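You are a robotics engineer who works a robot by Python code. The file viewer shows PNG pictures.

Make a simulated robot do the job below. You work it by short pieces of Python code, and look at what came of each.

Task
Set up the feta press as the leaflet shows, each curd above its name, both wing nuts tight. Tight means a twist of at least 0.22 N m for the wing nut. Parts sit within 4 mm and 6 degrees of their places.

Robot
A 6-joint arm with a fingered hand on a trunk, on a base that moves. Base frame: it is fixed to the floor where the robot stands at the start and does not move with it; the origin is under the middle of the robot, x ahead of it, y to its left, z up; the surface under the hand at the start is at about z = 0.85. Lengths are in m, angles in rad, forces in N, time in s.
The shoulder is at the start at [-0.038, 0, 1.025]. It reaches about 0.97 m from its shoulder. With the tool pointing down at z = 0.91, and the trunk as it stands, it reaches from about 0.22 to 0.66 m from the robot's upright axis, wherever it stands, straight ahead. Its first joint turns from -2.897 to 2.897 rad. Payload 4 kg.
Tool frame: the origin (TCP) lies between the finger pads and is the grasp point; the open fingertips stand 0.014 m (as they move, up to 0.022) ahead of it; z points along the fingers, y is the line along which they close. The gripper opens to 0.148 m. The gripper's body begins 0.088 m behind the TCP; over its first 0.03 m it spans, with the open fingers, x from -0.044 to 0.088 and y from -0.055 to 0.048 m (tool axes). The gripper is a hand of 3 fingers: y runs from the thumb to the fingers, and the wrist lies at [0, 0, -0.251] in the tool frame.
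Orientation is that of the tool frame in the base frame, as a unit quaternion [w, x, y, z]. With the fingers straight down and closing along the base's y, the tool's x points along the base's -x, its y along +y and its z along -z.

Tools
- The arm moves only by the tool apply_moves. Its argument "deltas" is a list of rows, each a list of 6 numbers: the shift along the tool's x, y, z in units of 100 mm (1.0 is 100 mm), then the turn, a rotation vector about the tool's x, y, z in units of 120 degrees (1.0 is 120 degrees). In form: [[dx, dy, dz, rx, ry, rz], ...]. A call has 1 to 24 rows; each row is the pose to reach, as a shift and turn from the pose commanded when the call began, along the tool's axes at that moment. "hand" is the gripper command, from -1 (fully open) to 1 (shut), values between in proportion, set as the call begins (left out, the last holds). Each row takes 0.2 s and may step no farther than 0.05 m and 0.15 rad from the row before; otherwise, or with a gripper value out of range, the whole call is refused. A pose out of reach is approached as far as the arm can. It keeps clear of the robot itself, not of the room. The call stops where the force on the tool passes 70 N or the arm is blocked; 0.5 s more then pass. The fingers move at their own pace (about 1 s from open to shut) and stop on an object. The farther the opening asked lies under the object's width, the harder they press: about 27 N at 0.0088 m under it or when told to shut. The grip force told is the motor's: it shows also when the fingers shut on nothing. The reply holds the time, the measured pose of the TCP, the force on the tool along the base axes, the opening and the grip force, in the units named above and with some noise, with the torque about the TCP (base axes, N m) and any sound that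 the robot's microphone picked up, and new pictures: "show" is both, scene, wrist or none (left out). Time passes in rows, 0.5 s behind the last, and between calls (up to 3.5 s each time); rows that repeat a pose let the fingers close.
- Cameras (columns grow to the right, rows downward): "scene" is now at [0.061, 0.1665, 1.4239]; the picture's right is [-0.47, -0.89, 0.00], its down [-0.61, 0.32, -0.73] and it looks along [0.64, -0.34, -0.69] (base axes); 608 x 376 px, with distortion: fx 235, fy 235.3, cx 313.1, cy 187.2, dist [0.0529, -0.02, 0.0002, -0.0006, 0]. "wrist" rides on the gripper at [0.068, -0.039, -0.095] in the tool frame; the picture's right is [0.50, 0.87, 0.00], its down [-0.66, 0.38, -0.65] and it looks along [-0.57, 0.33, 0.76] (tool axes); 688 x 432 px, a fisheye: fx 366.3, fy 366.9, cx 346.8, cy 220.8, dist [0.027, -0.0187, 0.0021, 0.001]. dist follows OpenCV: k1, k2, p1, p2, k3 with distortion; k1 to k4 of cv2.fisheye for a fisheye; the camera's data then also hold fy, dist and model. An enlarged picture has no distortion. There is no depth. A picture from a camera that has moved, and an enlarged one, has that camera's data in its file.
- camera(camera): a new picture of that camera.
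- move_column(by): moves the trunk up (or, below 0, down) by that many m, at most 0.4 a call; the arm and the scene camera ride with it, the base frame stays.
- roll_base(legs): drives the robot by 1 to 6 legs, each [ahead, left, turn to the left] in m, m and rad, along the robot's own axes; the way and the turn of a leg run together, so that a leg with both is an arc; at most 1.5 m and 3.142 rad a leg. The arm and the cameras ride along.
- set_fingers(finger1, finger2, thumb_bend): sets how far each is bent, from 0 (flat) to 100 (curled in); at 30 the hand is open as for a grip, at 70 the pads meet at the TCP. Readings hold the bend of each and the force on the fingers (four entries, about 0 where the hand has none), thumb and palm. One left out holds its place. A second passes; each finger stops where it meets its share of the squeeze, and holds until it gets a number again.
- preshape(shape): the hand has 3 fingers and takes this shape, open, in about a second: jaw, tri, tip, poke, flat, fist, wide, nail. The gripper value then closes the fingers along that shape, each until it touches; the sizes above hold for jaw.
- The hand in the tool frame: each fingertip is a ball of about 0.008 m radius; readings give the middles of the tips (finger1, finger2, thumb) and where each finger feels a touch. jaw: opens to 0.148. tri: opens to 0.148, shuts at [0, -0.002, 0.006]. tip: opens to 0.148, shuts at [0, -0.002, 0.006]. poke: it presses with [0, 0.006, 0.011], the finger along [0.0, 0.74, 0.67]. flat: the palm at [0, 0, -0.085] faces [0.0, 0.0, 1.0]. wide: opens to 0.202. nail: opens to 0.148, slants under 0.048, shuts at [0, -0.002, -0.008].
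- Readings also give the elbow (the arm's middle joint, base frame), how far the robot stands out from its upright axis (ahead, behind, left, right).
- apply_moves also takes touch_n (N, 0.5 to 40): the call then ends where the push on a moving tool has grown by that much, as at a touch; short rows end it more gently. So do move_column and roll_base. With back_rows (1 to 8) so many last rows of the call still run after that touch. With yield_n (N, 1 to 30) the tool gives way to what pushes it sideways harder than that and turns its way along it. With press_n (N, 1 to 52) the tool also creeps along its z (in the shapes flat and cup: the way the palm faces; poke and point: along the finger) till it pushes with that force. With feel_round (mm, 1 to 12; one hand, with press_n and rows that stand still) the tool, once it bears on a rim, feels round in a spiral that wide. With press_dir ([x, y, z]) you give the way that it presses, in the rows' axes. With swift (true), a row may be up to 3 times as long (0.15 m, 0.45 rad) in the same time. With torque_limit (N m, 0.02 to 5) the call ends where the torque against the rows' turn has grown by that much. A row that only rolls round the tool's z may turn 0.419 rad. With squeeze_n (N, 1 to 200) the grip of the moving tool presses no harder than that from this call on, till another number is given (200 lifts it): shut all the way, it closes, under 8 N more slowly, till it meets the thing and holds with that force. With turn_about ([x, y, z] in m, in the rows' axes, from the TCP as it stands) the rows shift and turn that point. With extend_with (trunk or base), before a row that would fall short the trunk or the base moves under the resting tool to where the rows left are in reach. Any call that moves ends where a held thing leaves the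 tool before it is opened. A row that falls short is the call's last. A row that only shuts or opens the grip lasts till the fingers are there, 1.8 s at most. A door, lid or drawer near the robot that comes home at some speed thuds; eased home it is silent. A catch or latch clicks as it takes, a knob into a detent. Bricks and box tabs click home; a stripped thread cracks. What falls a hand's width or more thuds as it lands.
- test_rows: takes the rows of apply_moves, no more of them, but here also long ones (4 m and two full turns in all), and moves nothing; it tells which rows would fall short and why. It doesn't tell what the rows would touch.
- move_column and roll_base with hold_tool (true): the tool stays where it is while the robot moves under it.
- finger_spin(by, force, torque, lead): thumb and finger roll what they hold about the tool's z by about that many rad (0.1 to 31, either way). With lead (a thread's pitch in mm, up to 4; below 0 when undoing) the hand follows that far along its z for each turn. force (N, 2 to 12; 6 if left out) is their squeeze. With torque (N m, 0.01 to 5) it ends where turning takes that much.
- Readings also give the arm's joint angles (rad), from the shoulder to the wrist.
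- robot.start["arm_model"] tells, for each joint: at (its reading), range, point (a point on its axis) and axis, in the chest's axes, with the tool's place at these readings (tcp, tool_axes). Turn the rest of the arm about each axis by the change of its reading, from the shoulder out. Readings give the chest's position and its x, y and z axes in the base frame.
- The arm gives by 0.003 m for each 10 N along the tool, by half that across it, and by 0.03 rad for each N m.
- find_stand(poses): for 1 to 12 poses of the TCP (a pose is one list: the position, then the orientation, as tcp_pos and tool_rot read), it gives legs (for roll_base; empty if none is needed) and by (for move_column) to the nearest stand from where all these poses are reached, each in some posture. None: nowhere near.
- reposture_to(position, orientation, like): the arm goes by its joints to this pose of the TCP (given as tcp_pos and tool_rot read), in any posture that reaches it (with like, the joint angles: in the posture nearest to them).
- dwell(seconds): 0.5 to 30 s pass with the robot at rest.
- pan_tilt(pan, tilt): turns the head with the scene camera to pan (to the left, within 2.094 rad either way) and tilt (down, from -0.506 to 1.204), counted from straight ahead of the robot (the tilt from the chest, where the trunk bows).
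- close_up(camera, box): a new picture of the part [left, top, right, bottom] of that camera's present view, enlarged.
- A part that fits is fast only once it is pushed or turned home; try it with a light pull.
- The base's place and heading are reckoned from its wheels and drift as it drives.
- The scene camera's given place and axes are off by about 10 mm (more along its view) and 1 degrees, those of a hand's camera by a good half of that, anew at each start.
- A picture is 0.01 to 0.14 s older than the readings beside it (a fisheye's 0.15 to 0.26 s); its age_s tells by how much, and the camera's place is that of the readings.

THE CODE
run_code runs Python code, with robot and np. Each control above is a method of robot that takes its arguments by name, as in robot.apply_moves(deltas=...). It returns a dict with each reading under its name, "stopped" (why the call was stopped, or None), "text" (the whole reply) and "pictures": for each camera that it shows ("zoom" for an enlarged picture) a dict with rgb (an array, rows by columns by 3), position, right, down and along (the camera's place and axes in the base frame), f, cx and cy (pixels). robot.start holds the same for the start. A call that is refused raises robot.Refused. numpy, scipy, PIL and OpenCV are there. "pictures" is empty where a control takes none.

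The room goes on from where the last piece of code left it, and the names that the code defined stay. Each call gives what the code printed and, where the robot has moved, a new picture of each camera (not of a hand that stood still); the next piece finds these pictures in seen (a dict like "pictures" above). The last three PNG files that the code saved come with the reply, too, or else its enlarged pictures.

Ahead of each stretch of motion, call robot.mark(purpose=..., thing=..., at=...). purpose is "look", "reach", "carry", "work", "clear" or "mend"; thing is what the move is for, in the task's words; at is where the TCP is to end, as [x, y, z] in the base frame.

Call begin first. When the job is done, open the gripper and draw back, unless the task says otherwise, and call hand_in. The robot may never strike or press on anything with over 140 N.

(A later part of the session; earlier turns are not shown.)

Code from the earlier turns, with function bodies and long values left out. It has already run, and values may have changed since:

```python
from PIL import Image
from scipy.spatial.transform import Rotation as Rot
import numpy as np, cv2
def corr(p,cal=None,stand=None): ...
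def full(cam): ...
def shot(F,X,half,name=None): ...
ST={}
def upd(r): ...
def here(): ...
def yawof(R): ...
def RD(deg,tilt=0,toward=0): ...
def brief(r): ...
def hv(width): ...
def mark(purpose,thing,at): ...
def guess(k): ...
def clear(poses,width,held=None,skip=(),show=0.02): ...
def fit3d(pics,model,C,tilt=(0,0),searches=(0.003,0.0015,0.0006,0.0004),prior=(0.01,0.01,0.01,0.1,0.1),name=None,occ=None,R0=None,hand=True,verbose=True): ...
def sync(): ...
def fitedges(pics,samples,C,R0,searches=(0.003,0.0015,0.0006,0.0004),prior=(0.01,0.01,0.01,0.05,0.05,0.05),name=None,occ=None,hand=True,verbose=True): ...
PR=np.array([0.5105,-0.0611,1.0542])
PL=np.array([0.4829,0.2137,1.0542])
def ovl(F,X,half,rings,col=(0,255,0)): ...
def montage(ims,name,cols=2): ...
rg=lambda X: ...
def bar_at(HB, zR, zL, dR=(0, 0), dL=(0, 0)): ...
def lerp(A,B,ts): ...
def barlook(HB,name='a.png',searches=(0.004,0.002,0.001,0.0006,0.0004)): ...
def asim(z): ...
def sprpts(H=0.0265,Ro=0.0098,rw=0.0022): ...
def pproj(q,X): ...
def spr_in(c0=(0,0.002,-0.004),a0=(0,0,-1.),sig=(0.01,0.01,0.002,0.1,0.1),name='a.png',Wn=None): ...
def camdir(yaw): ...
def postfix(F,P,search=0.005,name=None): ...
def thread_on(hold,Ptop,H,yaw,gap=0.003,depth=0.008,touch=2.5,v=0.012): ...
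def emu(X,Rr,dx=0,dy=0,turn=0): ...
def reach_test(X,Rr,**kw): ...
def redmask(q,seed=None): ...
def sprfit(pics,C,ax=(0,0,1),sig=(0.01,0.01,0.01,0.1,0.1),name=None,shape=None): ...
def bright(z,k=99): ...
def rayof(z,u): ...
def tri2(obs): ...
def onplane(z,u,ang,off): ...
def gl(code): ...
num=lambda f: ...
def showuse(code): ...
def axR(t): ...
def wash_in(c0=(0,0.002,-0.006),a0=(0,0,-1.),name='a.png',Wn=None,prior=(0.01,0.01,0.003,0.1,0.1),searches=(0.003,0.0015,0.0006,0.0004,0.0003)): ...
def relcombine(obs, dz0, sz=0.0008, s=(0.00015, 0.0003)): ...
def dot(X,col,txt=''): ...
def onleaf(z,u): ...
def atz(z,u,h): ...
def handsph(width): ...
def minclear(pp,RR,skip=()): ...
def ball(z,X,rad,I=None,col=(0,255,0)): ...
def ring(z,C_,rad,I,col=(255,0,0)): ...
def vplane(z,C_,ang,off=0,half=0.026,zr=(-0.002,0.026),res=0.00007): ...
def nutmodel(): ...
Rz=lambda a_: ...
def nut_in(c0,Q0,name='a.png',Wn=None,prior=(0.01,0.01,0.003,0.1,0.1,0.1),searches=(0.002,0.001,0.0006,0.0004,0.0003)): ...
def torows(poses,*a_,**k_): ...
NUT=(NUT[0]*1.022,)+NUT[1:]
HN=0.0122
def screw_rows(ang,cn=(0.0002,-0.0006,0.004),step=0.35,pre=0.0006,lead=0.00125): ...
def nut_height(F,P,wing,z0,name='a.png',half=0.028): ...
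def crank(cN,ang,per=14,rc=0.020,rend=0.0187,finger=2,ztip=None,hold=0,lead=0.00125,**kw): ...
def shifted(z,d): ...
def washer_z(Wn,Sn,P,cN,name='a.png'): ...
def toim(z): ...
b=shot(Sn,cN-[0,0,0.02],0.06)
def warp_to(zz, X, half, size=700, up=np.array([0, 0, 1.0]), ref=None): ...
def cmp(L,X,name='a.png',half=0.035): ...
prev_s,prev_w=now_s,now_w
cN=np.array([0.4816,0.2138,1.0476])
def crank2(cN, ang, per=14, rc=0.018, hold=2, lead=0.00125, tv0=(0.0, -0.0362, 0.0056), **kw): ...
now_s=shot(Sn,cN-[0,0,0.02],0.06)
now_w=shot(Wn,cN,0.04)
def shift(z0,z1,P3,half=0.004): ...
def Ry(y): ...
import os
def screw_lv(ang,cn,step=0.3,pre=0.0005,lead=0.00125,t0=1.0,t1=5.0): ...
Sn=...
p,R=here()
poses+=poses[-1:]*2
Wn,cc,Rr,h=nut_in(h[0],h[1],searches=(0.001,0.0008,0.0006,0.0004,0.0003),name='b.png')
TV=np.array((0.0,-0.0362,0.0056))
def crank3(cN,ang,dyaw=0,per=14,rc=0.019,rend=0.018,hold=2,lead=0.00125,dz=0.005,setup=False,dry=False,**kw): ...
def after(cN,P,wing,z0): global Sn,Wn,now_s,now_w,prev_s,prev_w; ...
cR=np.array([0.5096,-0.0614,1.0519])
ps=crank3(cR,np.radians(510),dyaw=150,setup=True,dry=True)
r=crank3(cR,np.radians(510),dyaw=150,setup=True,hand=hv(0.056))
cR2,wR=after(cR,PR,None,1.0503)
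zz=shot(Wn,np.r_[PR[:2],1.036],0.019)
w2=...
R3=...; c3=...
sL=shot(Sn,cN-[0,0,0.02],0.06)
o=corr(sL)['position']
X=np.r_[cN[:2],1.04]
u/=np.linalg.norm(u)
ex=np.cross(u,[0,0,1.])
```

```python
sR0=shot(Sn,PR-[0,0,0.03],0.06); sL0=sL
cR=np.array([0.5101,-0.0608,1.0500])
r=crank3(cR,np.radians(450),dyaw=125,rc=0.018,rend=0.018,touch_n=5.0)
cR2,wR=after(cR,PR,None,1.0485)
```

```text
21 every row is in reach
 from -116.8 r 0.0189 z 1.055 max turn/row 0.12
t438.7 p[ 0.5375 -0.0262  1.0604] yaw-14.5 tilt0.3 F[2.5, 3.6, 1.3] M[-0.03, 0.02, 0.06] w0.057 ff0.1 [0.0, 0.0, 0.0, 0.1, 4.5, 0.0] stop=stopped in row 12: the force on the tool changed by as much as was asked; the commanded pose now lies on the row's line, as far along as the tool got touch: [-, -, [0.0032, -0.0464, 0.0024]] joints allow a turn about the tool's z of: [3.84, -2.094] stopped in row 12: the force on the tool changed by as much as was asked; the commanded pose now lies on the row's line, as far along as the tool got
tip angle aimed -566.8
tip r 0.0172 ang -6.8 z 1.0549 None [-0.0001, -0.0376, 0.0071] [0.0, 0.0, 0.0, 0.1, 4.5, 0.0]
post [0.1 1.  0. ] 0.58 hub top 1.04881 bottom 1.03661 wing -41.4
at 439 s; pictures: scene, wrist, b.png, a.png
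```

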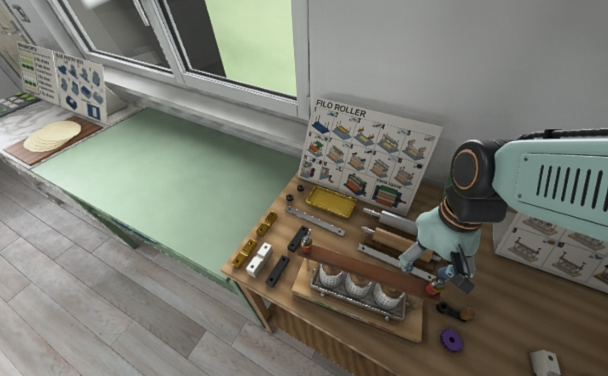

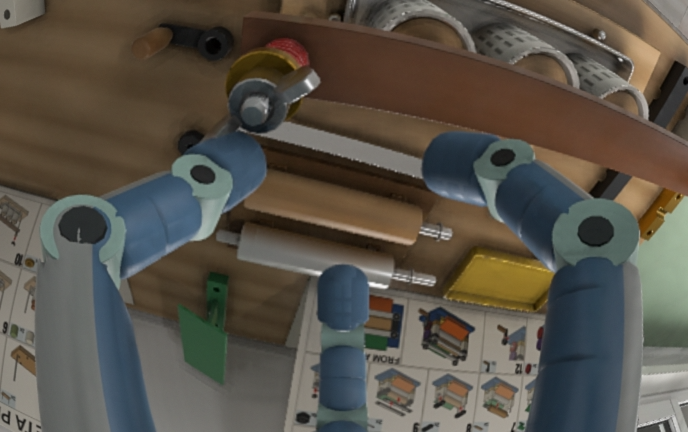

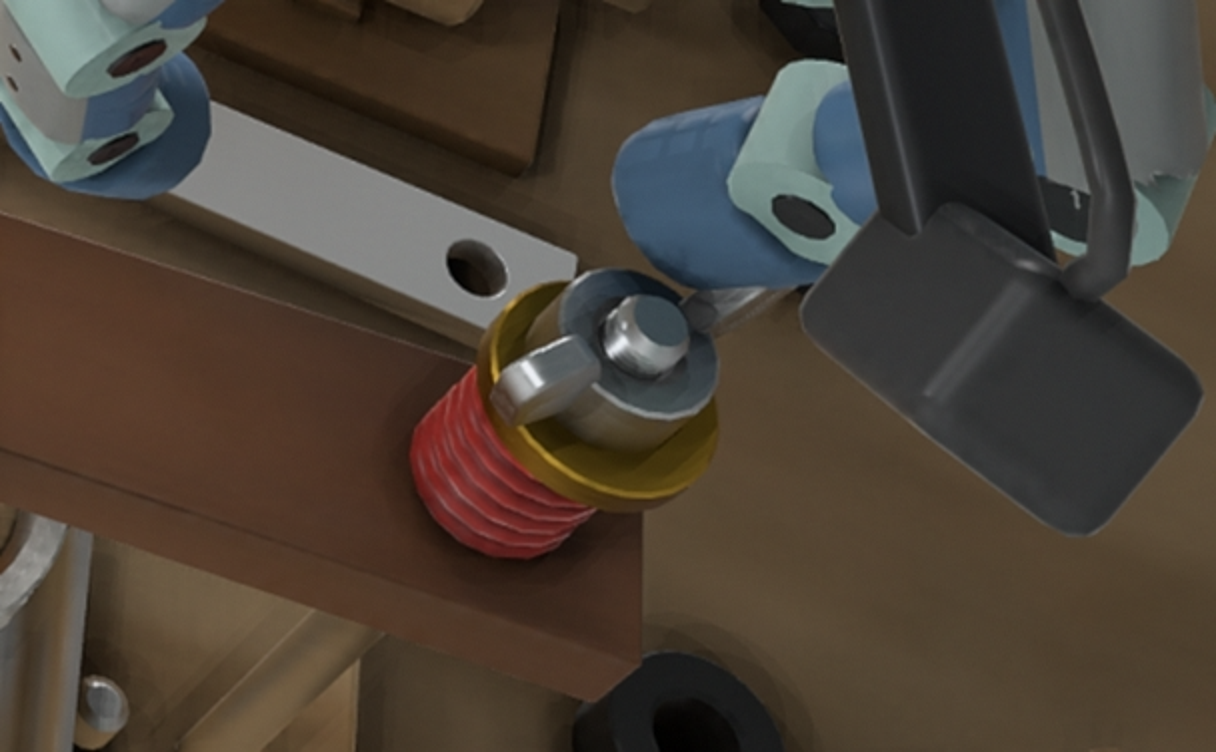

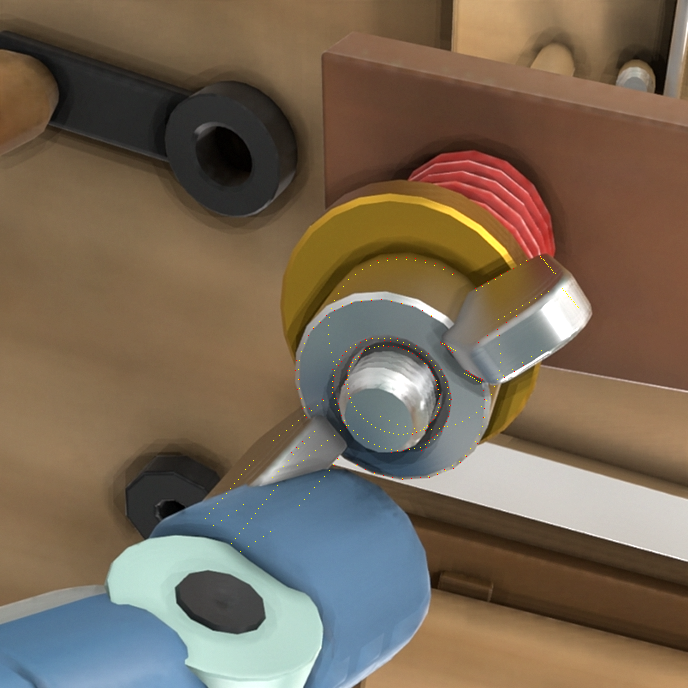

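```python
c3,R3=fitedges([shot(Wn,cR2,0.028)],NUT,cR2,Rz(wR),searches=(0.0004,0.0003,0.0003,0.0002),prior=(0.01,0.01,0.01,0.1,0.1,0.1),name=None,verbose=False); print('nut free',c3.round(4),R3[:,2].round(3),'fixed',cR2.round(4))
def regrip_rows(cN,wing_yaw,ztool=0.005,n=None,off=(0,-0.0012),back=0.0):
    p,R=here(); y=yawof(R); dy=wing_yaw-y; tip0=p+R@TV
    Rf=RD(wing_yaw); pf=cN-Rf@np.array([off[0],off[1],ztool]); tipf=pf+Rf@TV
    d0=(tip0-cN)[:2]; d1=(tipf-cN)[:2]; a0=np.arctan2(d0[1],d0[0]); a1=np.arctan2(d1[1],d1[0]); a1=a0+(a1-a0+np.pi)%(2*np.pi)-np.pi
    n=n or int(np.ceil(np.radians(abs(dy))/0.27))+1; w=np.array([0.5]+[1]*(n-2)+[0.5]); s=np.cumsum(w)/w.sum(); poses=[]
    for k in s:
        Rt=RD(y+dy*k); r_=np.linalg.norm(d0)+(np.linalg.norm(d1)-np.linalg.norm(d0))*k; a=a0+(a1-a0)*k+back*np.sin(np.pi*k)
        poses.append((np.array([cN[0]+r_*np.cos(a),cN[1]+r_*np.sin(a),tip0[2]+(tipf[2]-tip0[2])*k**2])-Rt@TV,Rt))
    return poses
cg=(c3+cR2)/2
poses=regrip_rows(cg,wR+120,back=0.15); poses+=poses[-1:]*2
for q,Rt in poses[:-2]: print([np.round([np.linalg.norm((q+Rt@np.array(t)-cg)[:2])*1e3,np.degrees(np.arctan2(*((q+Rt@np.array(t)-cg)[1::-1])))],0).tolist() for t in ((0.0321,0.0186,0.006),(-0.0307,0.018,0.006),TV)])
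t_=robot.test_rows(deltas=torows(poses))['text']; print(len(poses),t_[:200])
```

```text
nut free [ 0.5096 -0.0598  1.051 ] [ 0.037 -0.022  0.999] fixed [ 0.5106 -0.0601  1.0488]
[[58.0, 96.0], [74.0, 41.0], [19.0, -3.0]]
[[54.0, 107.0], [73.0, 51.0], [21.0, -1.0]]
[[48.0, 120.0], [71.0, 60.0], [24.0, 1.0]]
[[42.0, 136.0], [67.0, 69.0], [26.0, 0.0]]
[[36.0, 156.0], [60.0, 79.0], [29.0, -1.0]]
[[32.0, -177.0], [52.0, 89.0], [31.0, -5.0]]
[[34.0, -147.0], [42.0, 102.0], [34.0, -9.0]]
[[38.0, -133.0], [36.0, 111.0], [35.0, -11.0]]
10 every row is in reach
fingertips at the last pose, as now bent (base frame): [[0.482, -0.083, 1.047], [0.494, -0.022, 1.047], [0.542, -0.064, 1.047]]
at 439 s; pictures: scene, wrist, 1424_zoom.png
```

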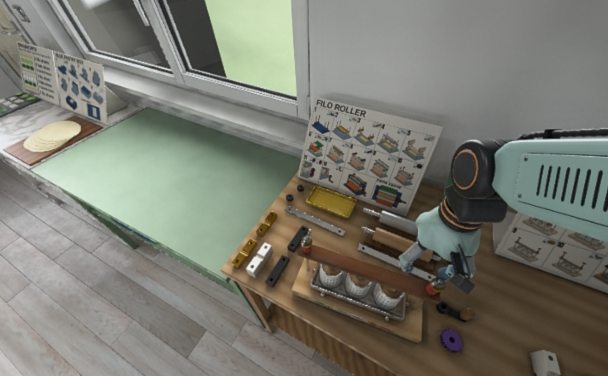

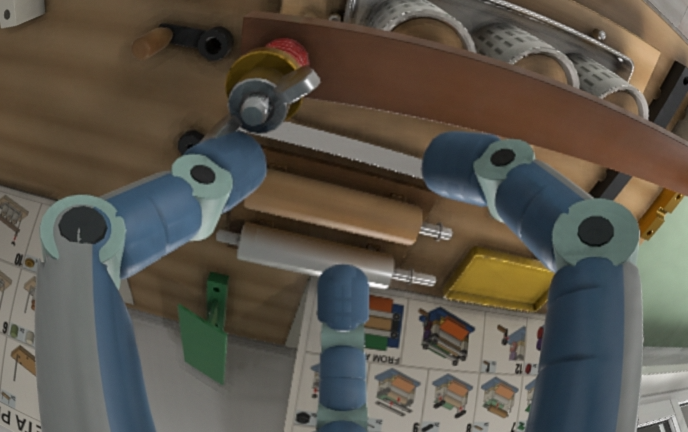

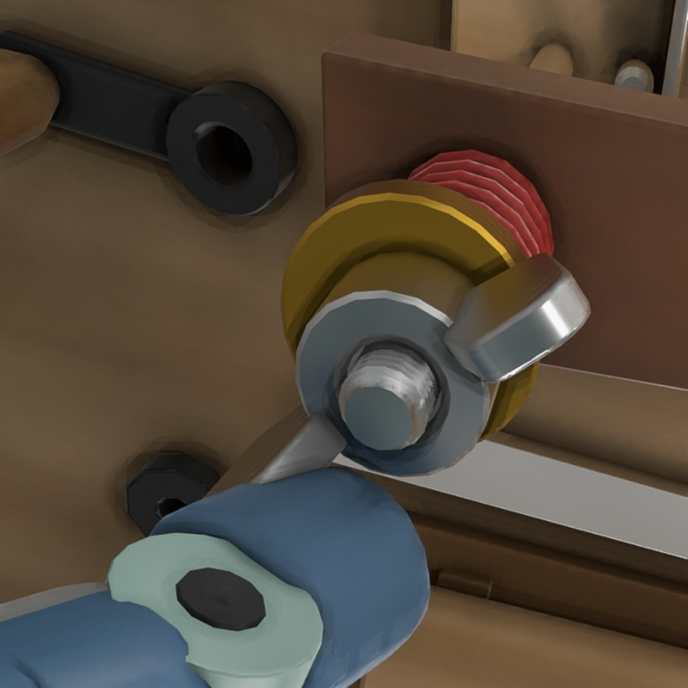

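```python
r=upd(robot.apply_moves(deltas=torows(poses),swift=True)); brief(r)
Wn=sync(); p,R=here()
Wn,cc,Rr,h=nut_in(R.T@(cg-p),R.T@Rz(wR),Wn=Wn,searches=(0.002,0.0015,0.001,0.0006,0.0004,0.0003))
cR3,wR3=nut_height(Wn,PR,wR,1.0488,name='b.png'); print(R.T@(cR3-p))
```

```text
t440.8 p[ 0.5079 -0.0607  1.0518] yaw78.6 tilt0.2 F[0.1, 0.2, 0.0] M[0.01, 0.02, -0.03] w0.0562 ff0.0 [0.1, 0.0, 0.0, 0.0, 0.0, 0.0] stop=None mean force: [0.13, -0.21, 0.16] joints allow a turn about the tool's z of: [5.585, -0.349]
nut [ 0.5098 -0.0609  1.0501] up [ 0.011 -0.005  1.   ] wing deg -42.7 | in tool [ 0.0008 -0.0014  0.0028] up [-0.002 -0.011 -1.   ] wing [ 0.519 -0.855  0.008]
post [-1.   1.7  0. ] 0.88 hub top 1.04812 bottom 1.03592 wing -42.1
[-0.00059577 -0.00072138  0.00483155]
at 441 s; pictures: scene, wrist, a.png, b.png
```

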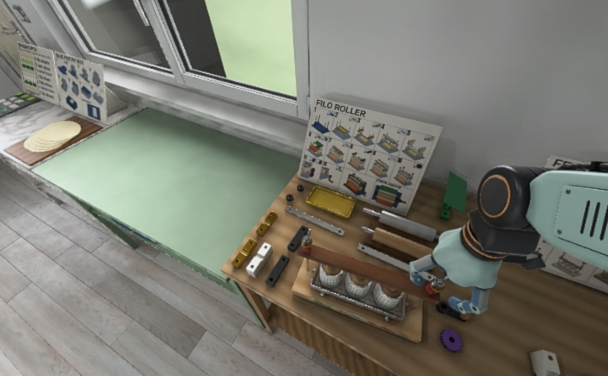

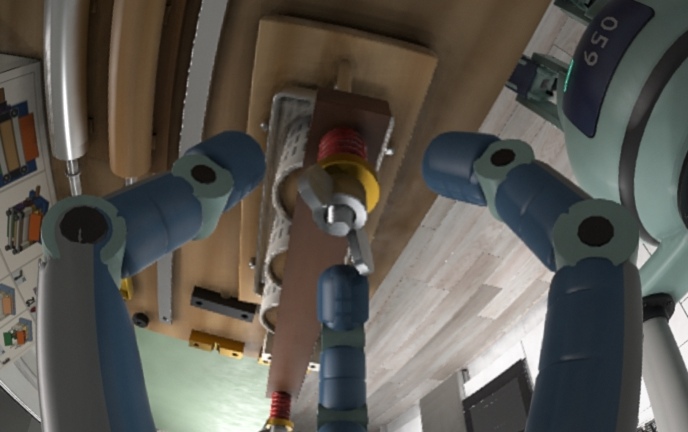

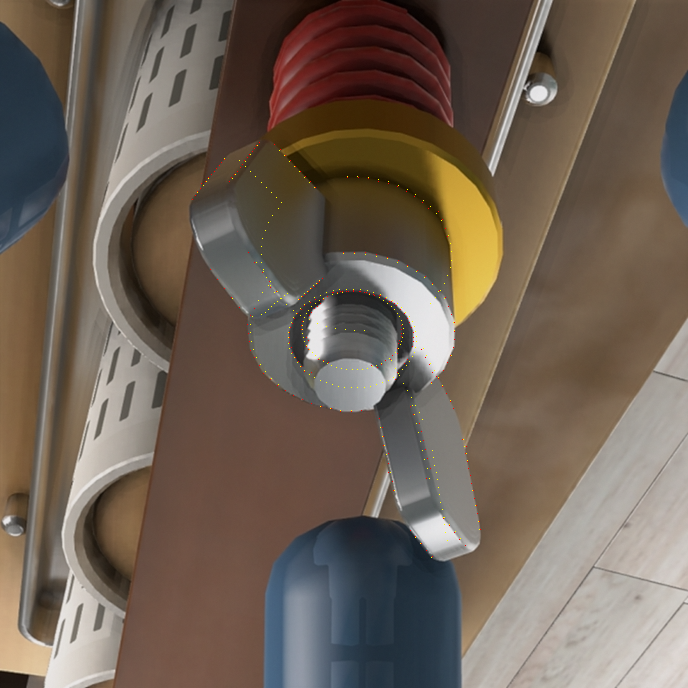

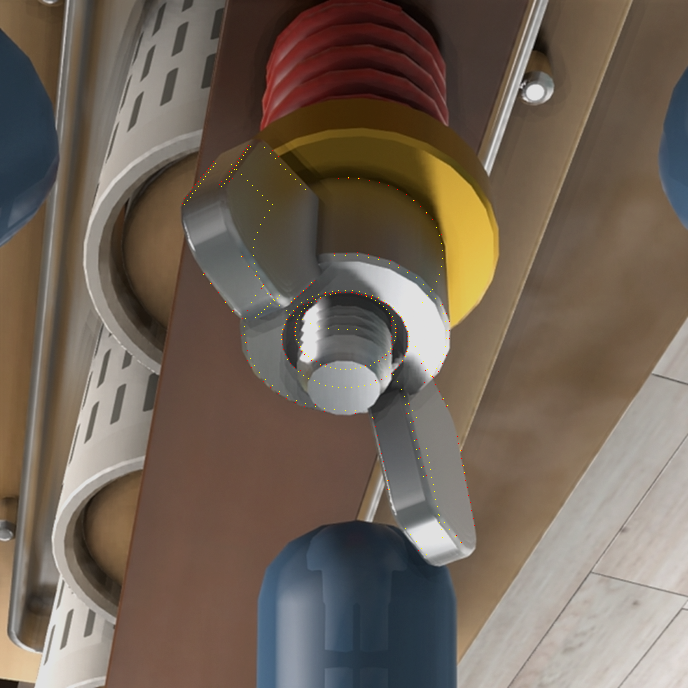

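```python
p,R=here()
r=upd(robot.apply_moves(deltas=[[0]*6]*3,hand=1,squeeze_n=22)); brief(r)
Wn,cc,Rr,h=nut_in(h[0],h[1],searches=(0.001,0.0006,0.0004,0.0003)); print(r['fingertips'],r['finger forces'],r['moment'])
```

```text
t443.1 p[ 0.5086 -0.0597  1.0535] yaw78.3 tilt0.2 F[-0.2, 3.2, -0.3] M[0.04, 0.0, -0.02] w0.0141 ff22.7 [3.7, 6.0, 0.0, 0.0, 2.0, 0.1] stop=None mean force: [0.38, 0.86, 0.09] touch: [[0.0081, 0.0036, 0.0054], [-0.0068, 0.0048, 0.0087], [0.0023, -0.0104, 0.0052]] joints allow a turn about the tool's z of: [5.585, -0.349]
nut [ 0.5087 -0.0604  1.0507] up [ 0.005 -0.033  0.999] wing deg -43.2 | in tool [ 0.0019 -0.0016  0.0024] up [ 0.027 -0.011 -1.   ] wing [ 0.524 -0.852  0.023]
[[0.0126, 0.0064, 0.0055], [-0.0123, 0.0057, 0.0079], [0.0004, -0.0171, 0.0052]] [3.7, 6.0, 0.0, 0.0, 2.0, 0.1] [0.04, 0.0, -0.02]
at 443 s; pictures: scene, wrist, a.png
```

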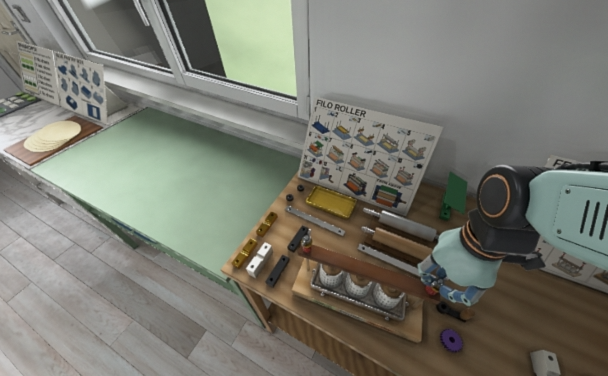

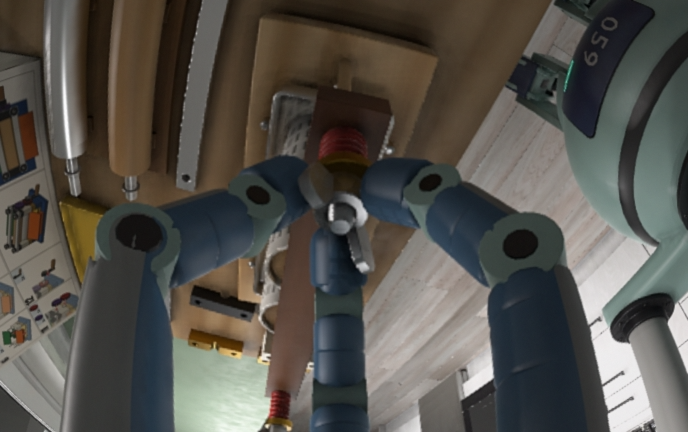

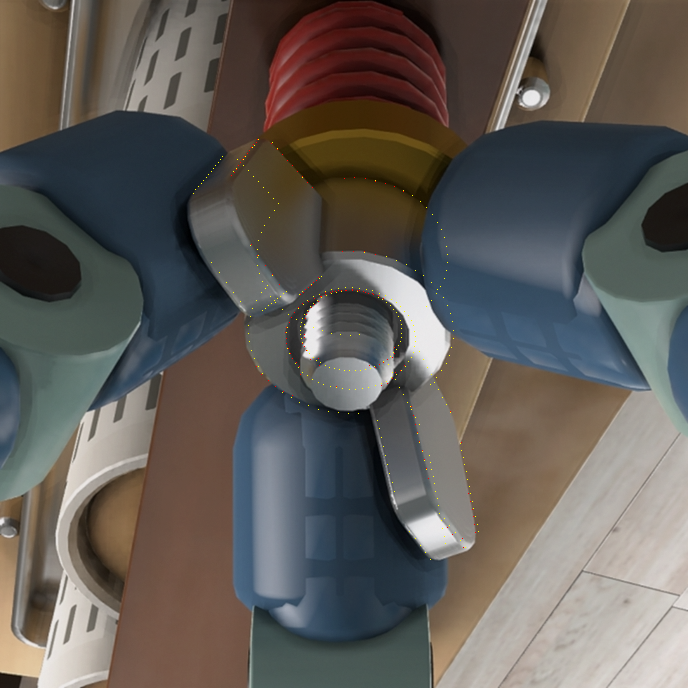

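```python
def turn(ang,step,lim,cn,hold=0,pre=0,lead=0.00125,shift=(0,0,0)):
    p,R=here(); A=p+R@np.array(cn); n=int(np.ceil(ang/step)); th=np.linspace(0,ang,n+1)[1:]
    poses=[(p,R)]*pre+[(A+np.array(shift)*min(1,(i+1)/3)+Rot.from_euler('z',-t).apply(p-A)-[0,0,lead*t/(2*np.pi)],Rot.from_euler('z',-t).as_matrix()@R) for i,t in enumerate(th)]; poses+=poses[-1:]*hold
    t_=robot.test_rows(deltas=torows(poses))['text']
    if 'every row' not in t_: print(t_); return
    y=yawof(R); r=upd(robot.apply_moves(deltas=torows(poses),torque_limit=lim)); brief(r); print('turned',round((y-yawof(here()[1]))%360,1),'moment',r['moment'],r['finger forces'],r['fingertips']); print([l for l in r['text'].split('\n') if 'sound' in l or 'heard' in l or 'torque' in l]); return r
mark('work','wing nut',here()[0])
r=turn(2.4,0.11,0.2,(0.0008,-0.0012,0.003),pre=1)
Wn,cc,Rr,h=nut_in(h[0],h[1],searches=(0.0015,0.001,0.0006,0.0004,0.0003))
Sn=full('scene'); toim(shot(Sn,(PL+PR)/2-[0,0,0.07],0.18)).resize((1216,752)).save('b.png')
```

```text
t448.2 p[ 0.5117 -0.0599  1.0519] yaw-58.9 tilt0.1 F[-0.4, 7.5, 0.1] M[0.03, -0.06, 0.11] w0.014 ff21.9 [21.6, 16.7, 0.1, 0.1, 14.1, 0.0] stop=None touch: [[0.0061, 0.0066, 0.005], [-0.0095, -0.0023, 0.0054], [-0.0005, -0.0102, 0.004]] joints allow a turn about the tool's z of: [3.142, -2.793]
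turned 137.3 moment [0.03, -0.06, 0.11] [21.6, 16.7, 0.1, 0.1, 14.1, 0.0] [[0.0088, 0.0074, 0.0054], [-0.0135, -0.0024, 0.0054], [0.0003, -0.0124, 0.0047]]
[]
nut [ 0.5078 -0.0594  1.0481] up [0.    0.065 0.998] wing deg -179.5 | in tool [ 0.0012 -0.0009  0.0031] up [ 0.055  0.033 -0.998] wing [ 0.511 -0.86  -0.001]
at 448 s; pictures: scene, wrist, a.png, b.png
```

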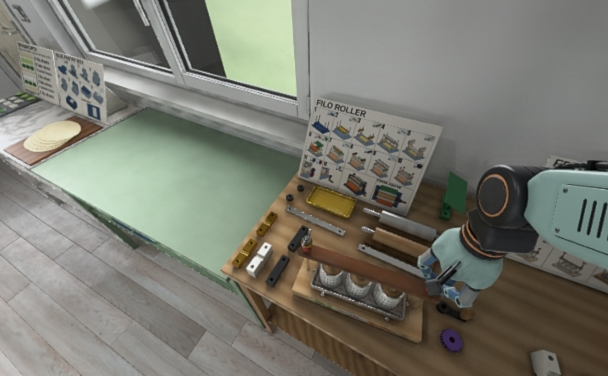

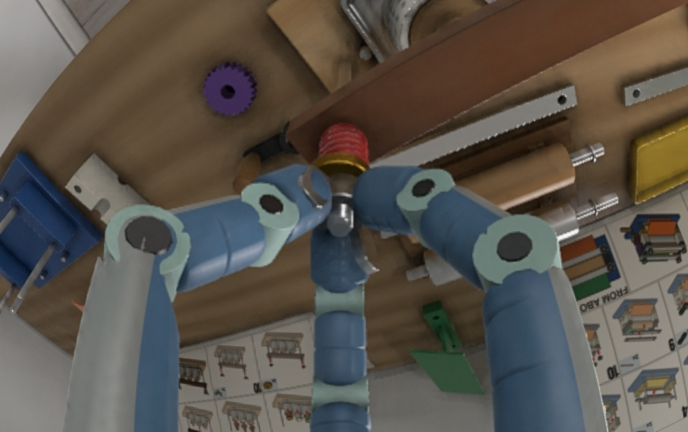

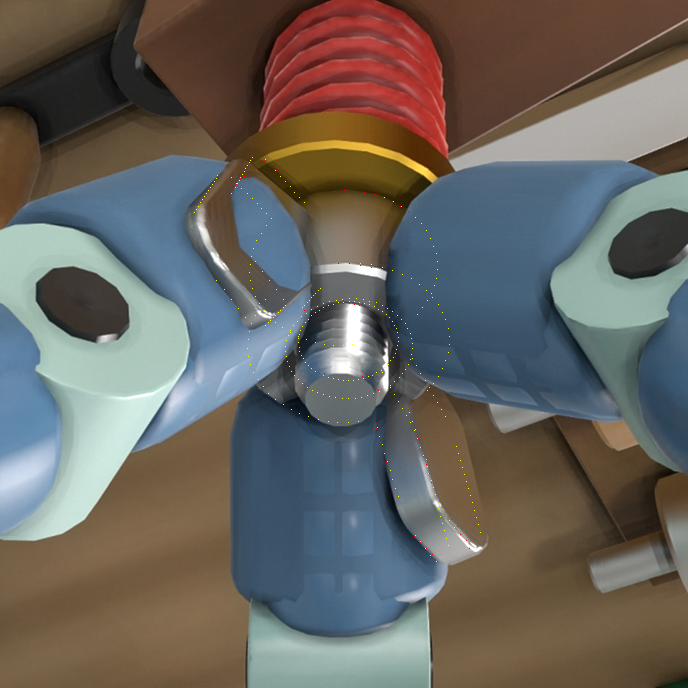

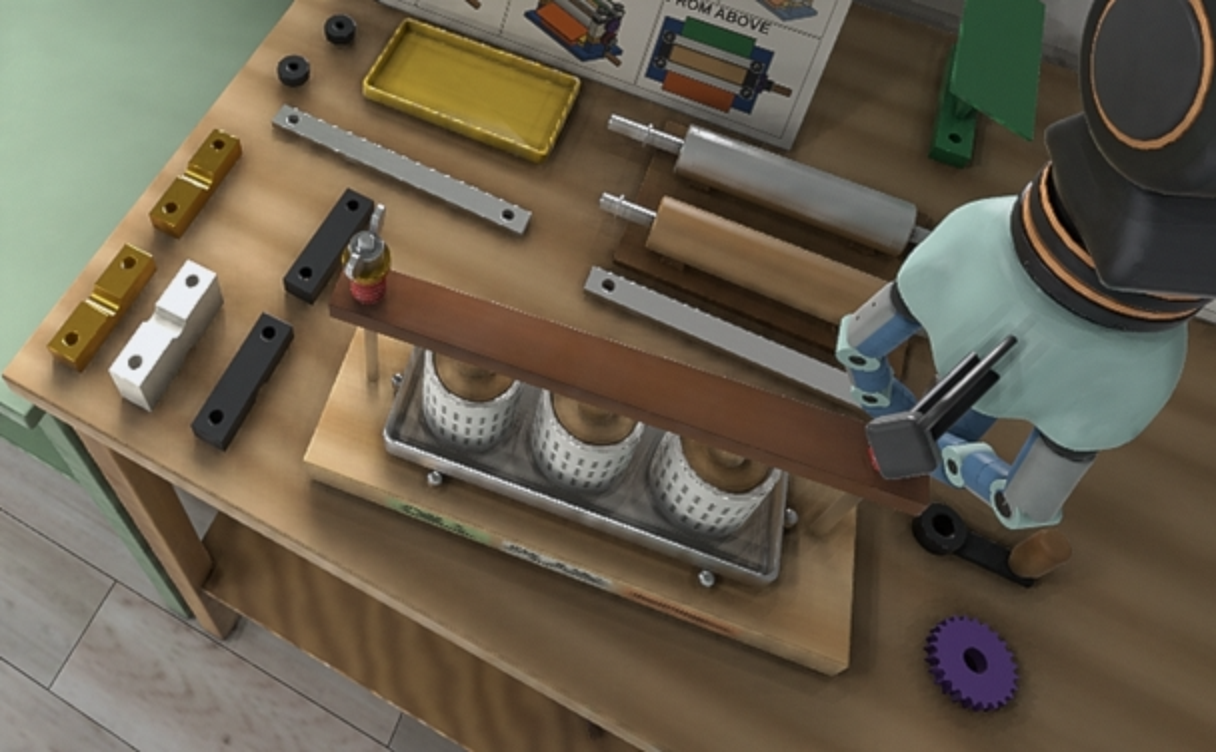

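```python
sL=shot(Sn,cN-[0,0,0.02],0.06)
for nm,P3 in (('nut',np.r_[cN[:2],1.047]),('spring',np.r_[cN[:2],1.01]-u*0.01-ex*0.004),('bar corner',np.array([0.4655,0.2320,0.9993])),('black block hole',np.r_[X[:2],1.0245]-ex*0.033)):
    print(nm,shift(sL0,sL,P3))
p,R=here(); print(p,yawof(R)); fpost=postfix(Wn,PR); print(R.T@(fpost['X']-p))
r_=robot.camera(camera='wrist'); print(r_['text'][:1200])
```

```text
nut (0.0, -0.2, 0.94)
spring (0.0, 0.1, 0.97)
bar corner (0.0, 0.2, 0.98)
black block hole (-0.3, -0.1, 0.99)
[ 0.50919149 -0.0600117   1.05116336] -58.799119958960986
post seen [-2.74  1.01  0.  ] 0.00293 0.74
[ 0.00067254 -0.00126098 -0.00303689]
taken
at 448 s; pictures: 1444_zoom.png, 1445_zoom.png
```

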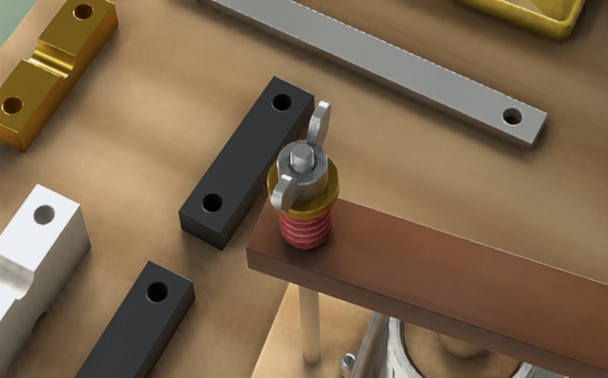

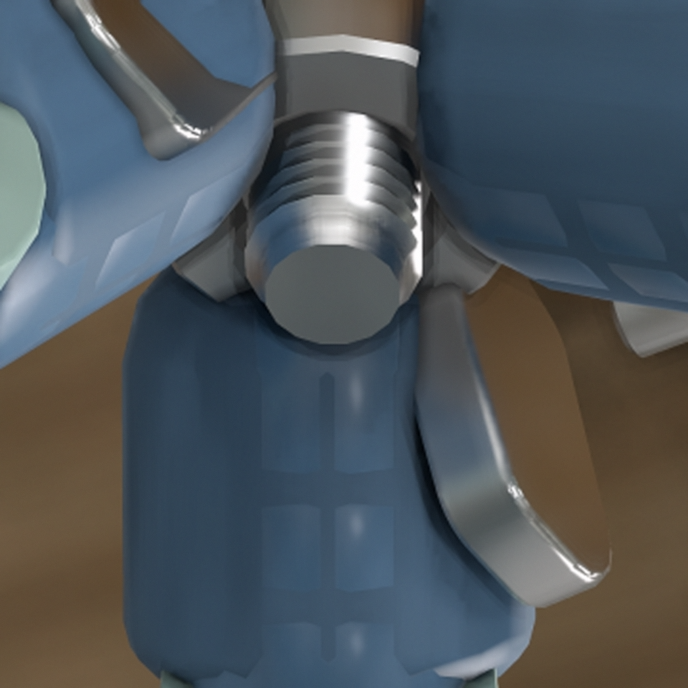

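```python
def turn(ang,step,lim,cn,hold=0,pre=0,lead=0.00125,shift=(0,0,0),**kw):
    p,R=here(); A=p+R@np.array(cn); n=int(np.ceil(ang/step)); th=np.linspace(0,ang,n+1)[1:]
    poses=[(p,R)]*pre+[(A+np.array(shift)*min(1,(i+1)/3)+Rot.from_euler('z',-t).apply(p-A)-[0,0,lead*t/(2*np.pi)],Rot.from_euler('z',-t).as_matrix()@R) for i,t in enumerate(th)]; poses+=poses[-1:]*hold
    t_=robot.test_rows(deltas=torows(poses))['text']
    if 'every row' not in t_: print(t_); return
    y=yawof(R); r=upd(robot.apply_moves(deltas=torows(poses),torque_limit=lim,**kw)); brief(r); print('turned',round((y-yawof(here()[1]))%360,1),'moment',r['moment'],r['finger forces'],r['fingertips']); print([l for l in r['text'].split('\n') if 'sound' in l or 'heard' in l or 'torque' in l]); return r
r=turn(2.6,0.11,0.16,(0,-0.002,0.003),shift=(0,0.002,0),squeeze_n=19)
Wn,cc,Rr,h=nut_in(h[0],h[1],searches=(0.0015,0.001,0.0006,0.0004,0.0003))
Sn=full('scene'); toim(shot(Sn,(PL+PR)/2-[0,0,0.07],0.18)).resize((1216,752)).save('b.png')
```

```text
t455.0 p[ 0.5048 -0.0638  1.0528] yaw152.3 tilt0.6 F[-9.8, 2.0, 1.1] M[-0.05, 0.25, 0.24] w0.015 ff19.2 [33.6, 8.0, 0.0, 0.0, 24.0, 0.1] stop=None touch: [[0.0056, 0.0058, 0.0072], [-0.0016, 0.001, 0.0048], [0.0026, -0.0173, 0.0084]] joints allow a turn about the tool's z of: [0.524, -5.411]
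turned 148.9 moment [-0.05, 0.25, 0.24] [33.6, 8.0, 0.0, 0.0, 24.0, 0.1] [[0.0083, 0.0075, 0.0036], [-0.0067, 0.0042, 0.005], [-0.0001, -0.0157, 0.005]]
[]
nut [ 0.5059 -0.0616  1.0501] up [ 0.066 -0.089  0.994] wing deg 30.4 | in tool [ 0.0002 -0.0014  0.0036] up [ 0.095  0.057 -0.994] wing [ 0.529 -0.848  0.001]
at 455 s; pictures: scene, wrist, a.png, b.png
```

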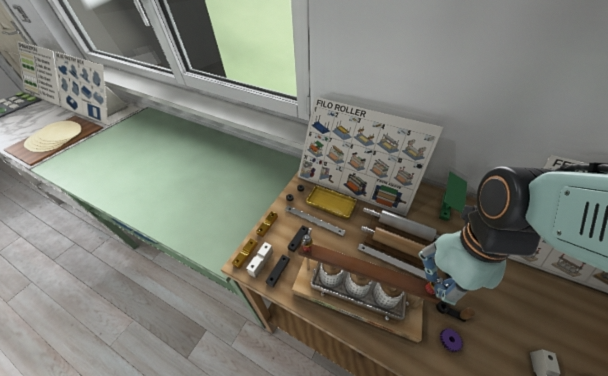

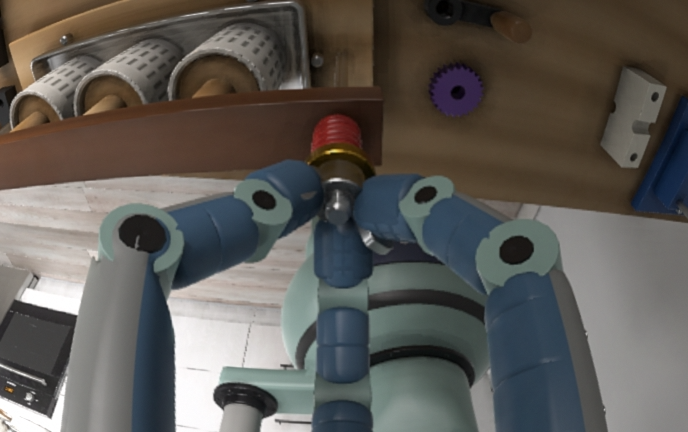

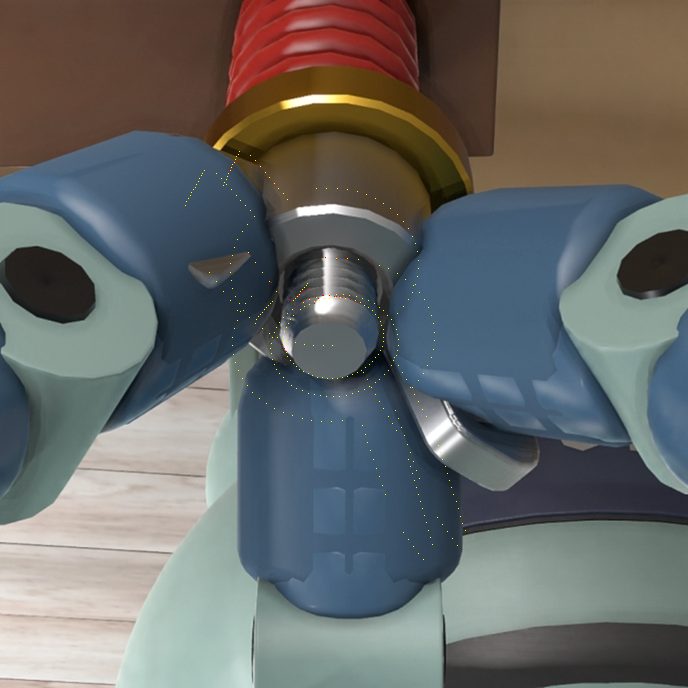

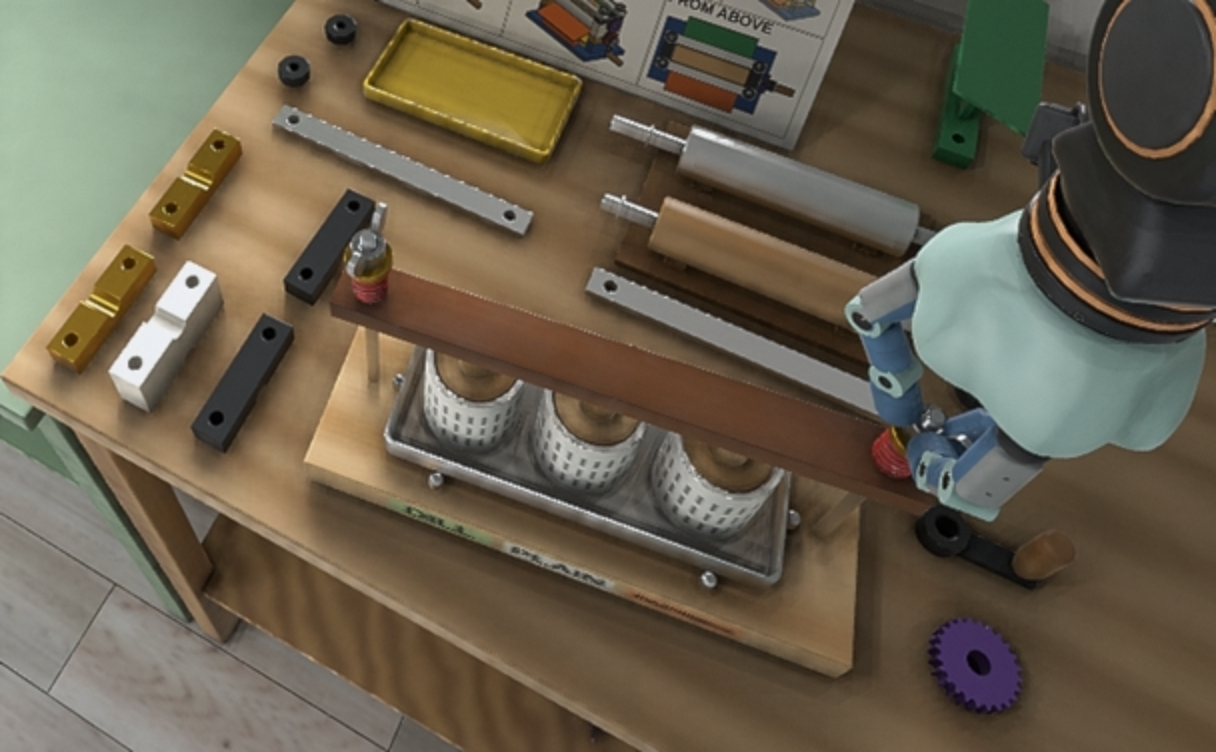

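```python
p,R=here(); fp=postfix(Wn,PR); zW=shot(Wn,np.r_[fp['X'][:2],1.048],0.028); res=[]
for w0 in (45,52,58,64):
    c,Rr=fitedges([zW],NUT,np.r_[fp['X'][:2],1.0478],Rz(w0),searches=(0.0012,0.001,0.0006,0.0004,0.0003),prior=(1e-4,1e-4,0.002,1e-4,1e-4,0.2),name='t%d.png'%len(res),verbose=False); res.append(c)
    print(c.round(4),np.degrees(np.arctan2(Rr[1,0],Rr[0,0])).round(1),(R.T@(c-p)).round(4))
montage([Image.open('t%d.png'%i).crop((120,100,620,560)) for i in range(4)],'a.png',2)
for i in range(4): os.remove('t%d.png'%i)
F=np.array(ST['r']['wrist_force']); M=np.array(ST['r']['moment']); print('about the post',(M+np.cross(p-c,F)).round(3))
```

```text
post seen [-1.53  0.06  0.  ] 0.00303 0.71
[ 0.509  -0.061   1.0465] 53.9 [ 0.0027 -0.0033  0.0071]
[ 0.509  -0.061   1.0465] 54.0 [ 0.0027 -0.0033  0.0071]
[ 0.509  -0.061   1.0465] 58.0 [ 0.0027 -0.0033  0.0071]
[ 0.509  -0.061   1.0465] 64.0 [ 0.0027 -0.0033  0.0071]
about the post [-0.066  0.184  0.216]
at 455 s; pictures: a.png
```

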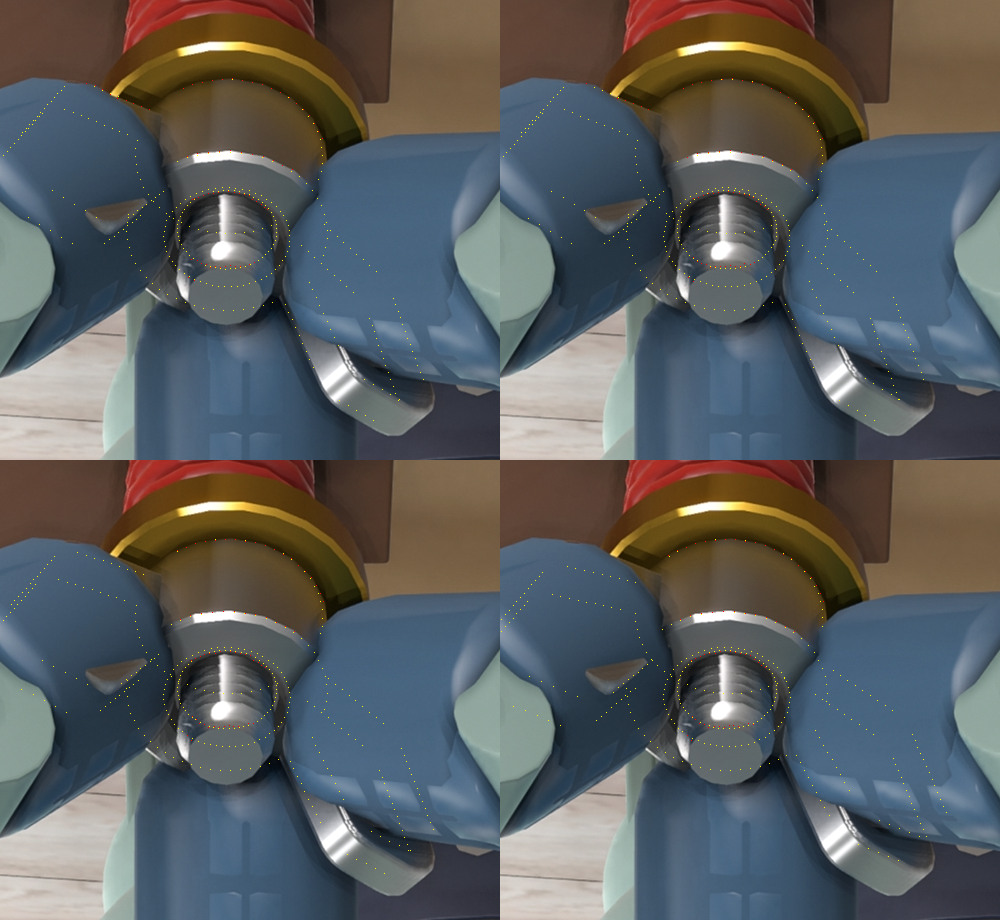

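```python
def wind_rows(cN,yaw1,off1,ztool,first=1,step=0.3,Fc=None):
    p,R=here(); y=yawof(R); dy=yaw1-y; off0=R.T@(cN-p); off1=np.array([off1[0],off1[1],ztool])
    n=int(np.ceil(np.radians(abs(dy))/step))+1; w=np.array([0.4]+[1]*(n-2)+[0.6]); s=np.cumsum(w)/w.sum(); poses=[(p,R)]*first
    for k in s:
        Rt=RD(y+dy*k); mid=np.array([0,0,ztool]); o=off0+(mid-off0)*min(1,k*3)+(off1-mid)*max(0,(k-0.7)/0.3)
        poses.append((cN-Rt@o+(0 if Fc is None else np.array(Fc)*0.00015*min(1,k*3)),Rt))
    return poses
cg=np.array([0.509,-0.061,1.0470])
poses=wind_rows(cg,152.3+127,(0,0.004),0.010,first=2,Fc=(-9.8,2,0)); poses+=poses[-1:]*2
t_=robot.test_rows(deltas=torows(poses))['text']; print(len(poses),t_[:200])
r=upd(robot.apply_moves(deltas=torows(poses),swift=True,hand=hv(0.056))); brief(r)
Wn=sync(); p,R=here()
cR3,wR3=nut_height(Wn,PR,52,1.0475,name='b.png'); print(R.T@(cR3-p))
Wn,cc,Rr,h=nut_in(R.T@(cR3-p),R.T@Rz(wR3),Wn=Wn,searches=(0.001,0.0006,0.0004,0.0003))
Sn=full('scene'); toim(shot(Sn,PR-[0,0,0.025],0.05)).resize((1216,752)).save('c.png')
```

```text
13 every row is in reach
fingertips at the last pose, as now bent (base frame): [[0.511, -0.048, 1.051], [0.509, -0.062, 1.05], [0.488, -0.06, 1.05]]
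t459.8 p[ 0.5075 -0.0611  1.0551] yaw-81.0 tilt0.7 F[1.3, 0.0, 0.1] M[-0.01, 0.02, -0.03] w0.0555 ff0.0 [0.0, 0.1, 0.1, 0.0, 0.0, 0.0] stop=None mean force: [-0.36, -0.43, 0.15] joints allow a turn about the tool's z of: [2.793, -3.142]
post [-0.7  0.1  0. ] 0.48 hub top 1.04717 bottom 1.03497 wing 53.7
[0.00022267 0.00335446 0.00796991]
nut [ 0.5093 -0.0604  1.0482] up [0.006 0.012 1.   ] wing deg 53.7 | in tool [0.0008 0.003  0.007 ] up [ 0.012  0.02  -1.   ] wing [0.705 0.709 0.023]
at 460 s; pictures: scene, wrist, b.png, a.png, c.png
```

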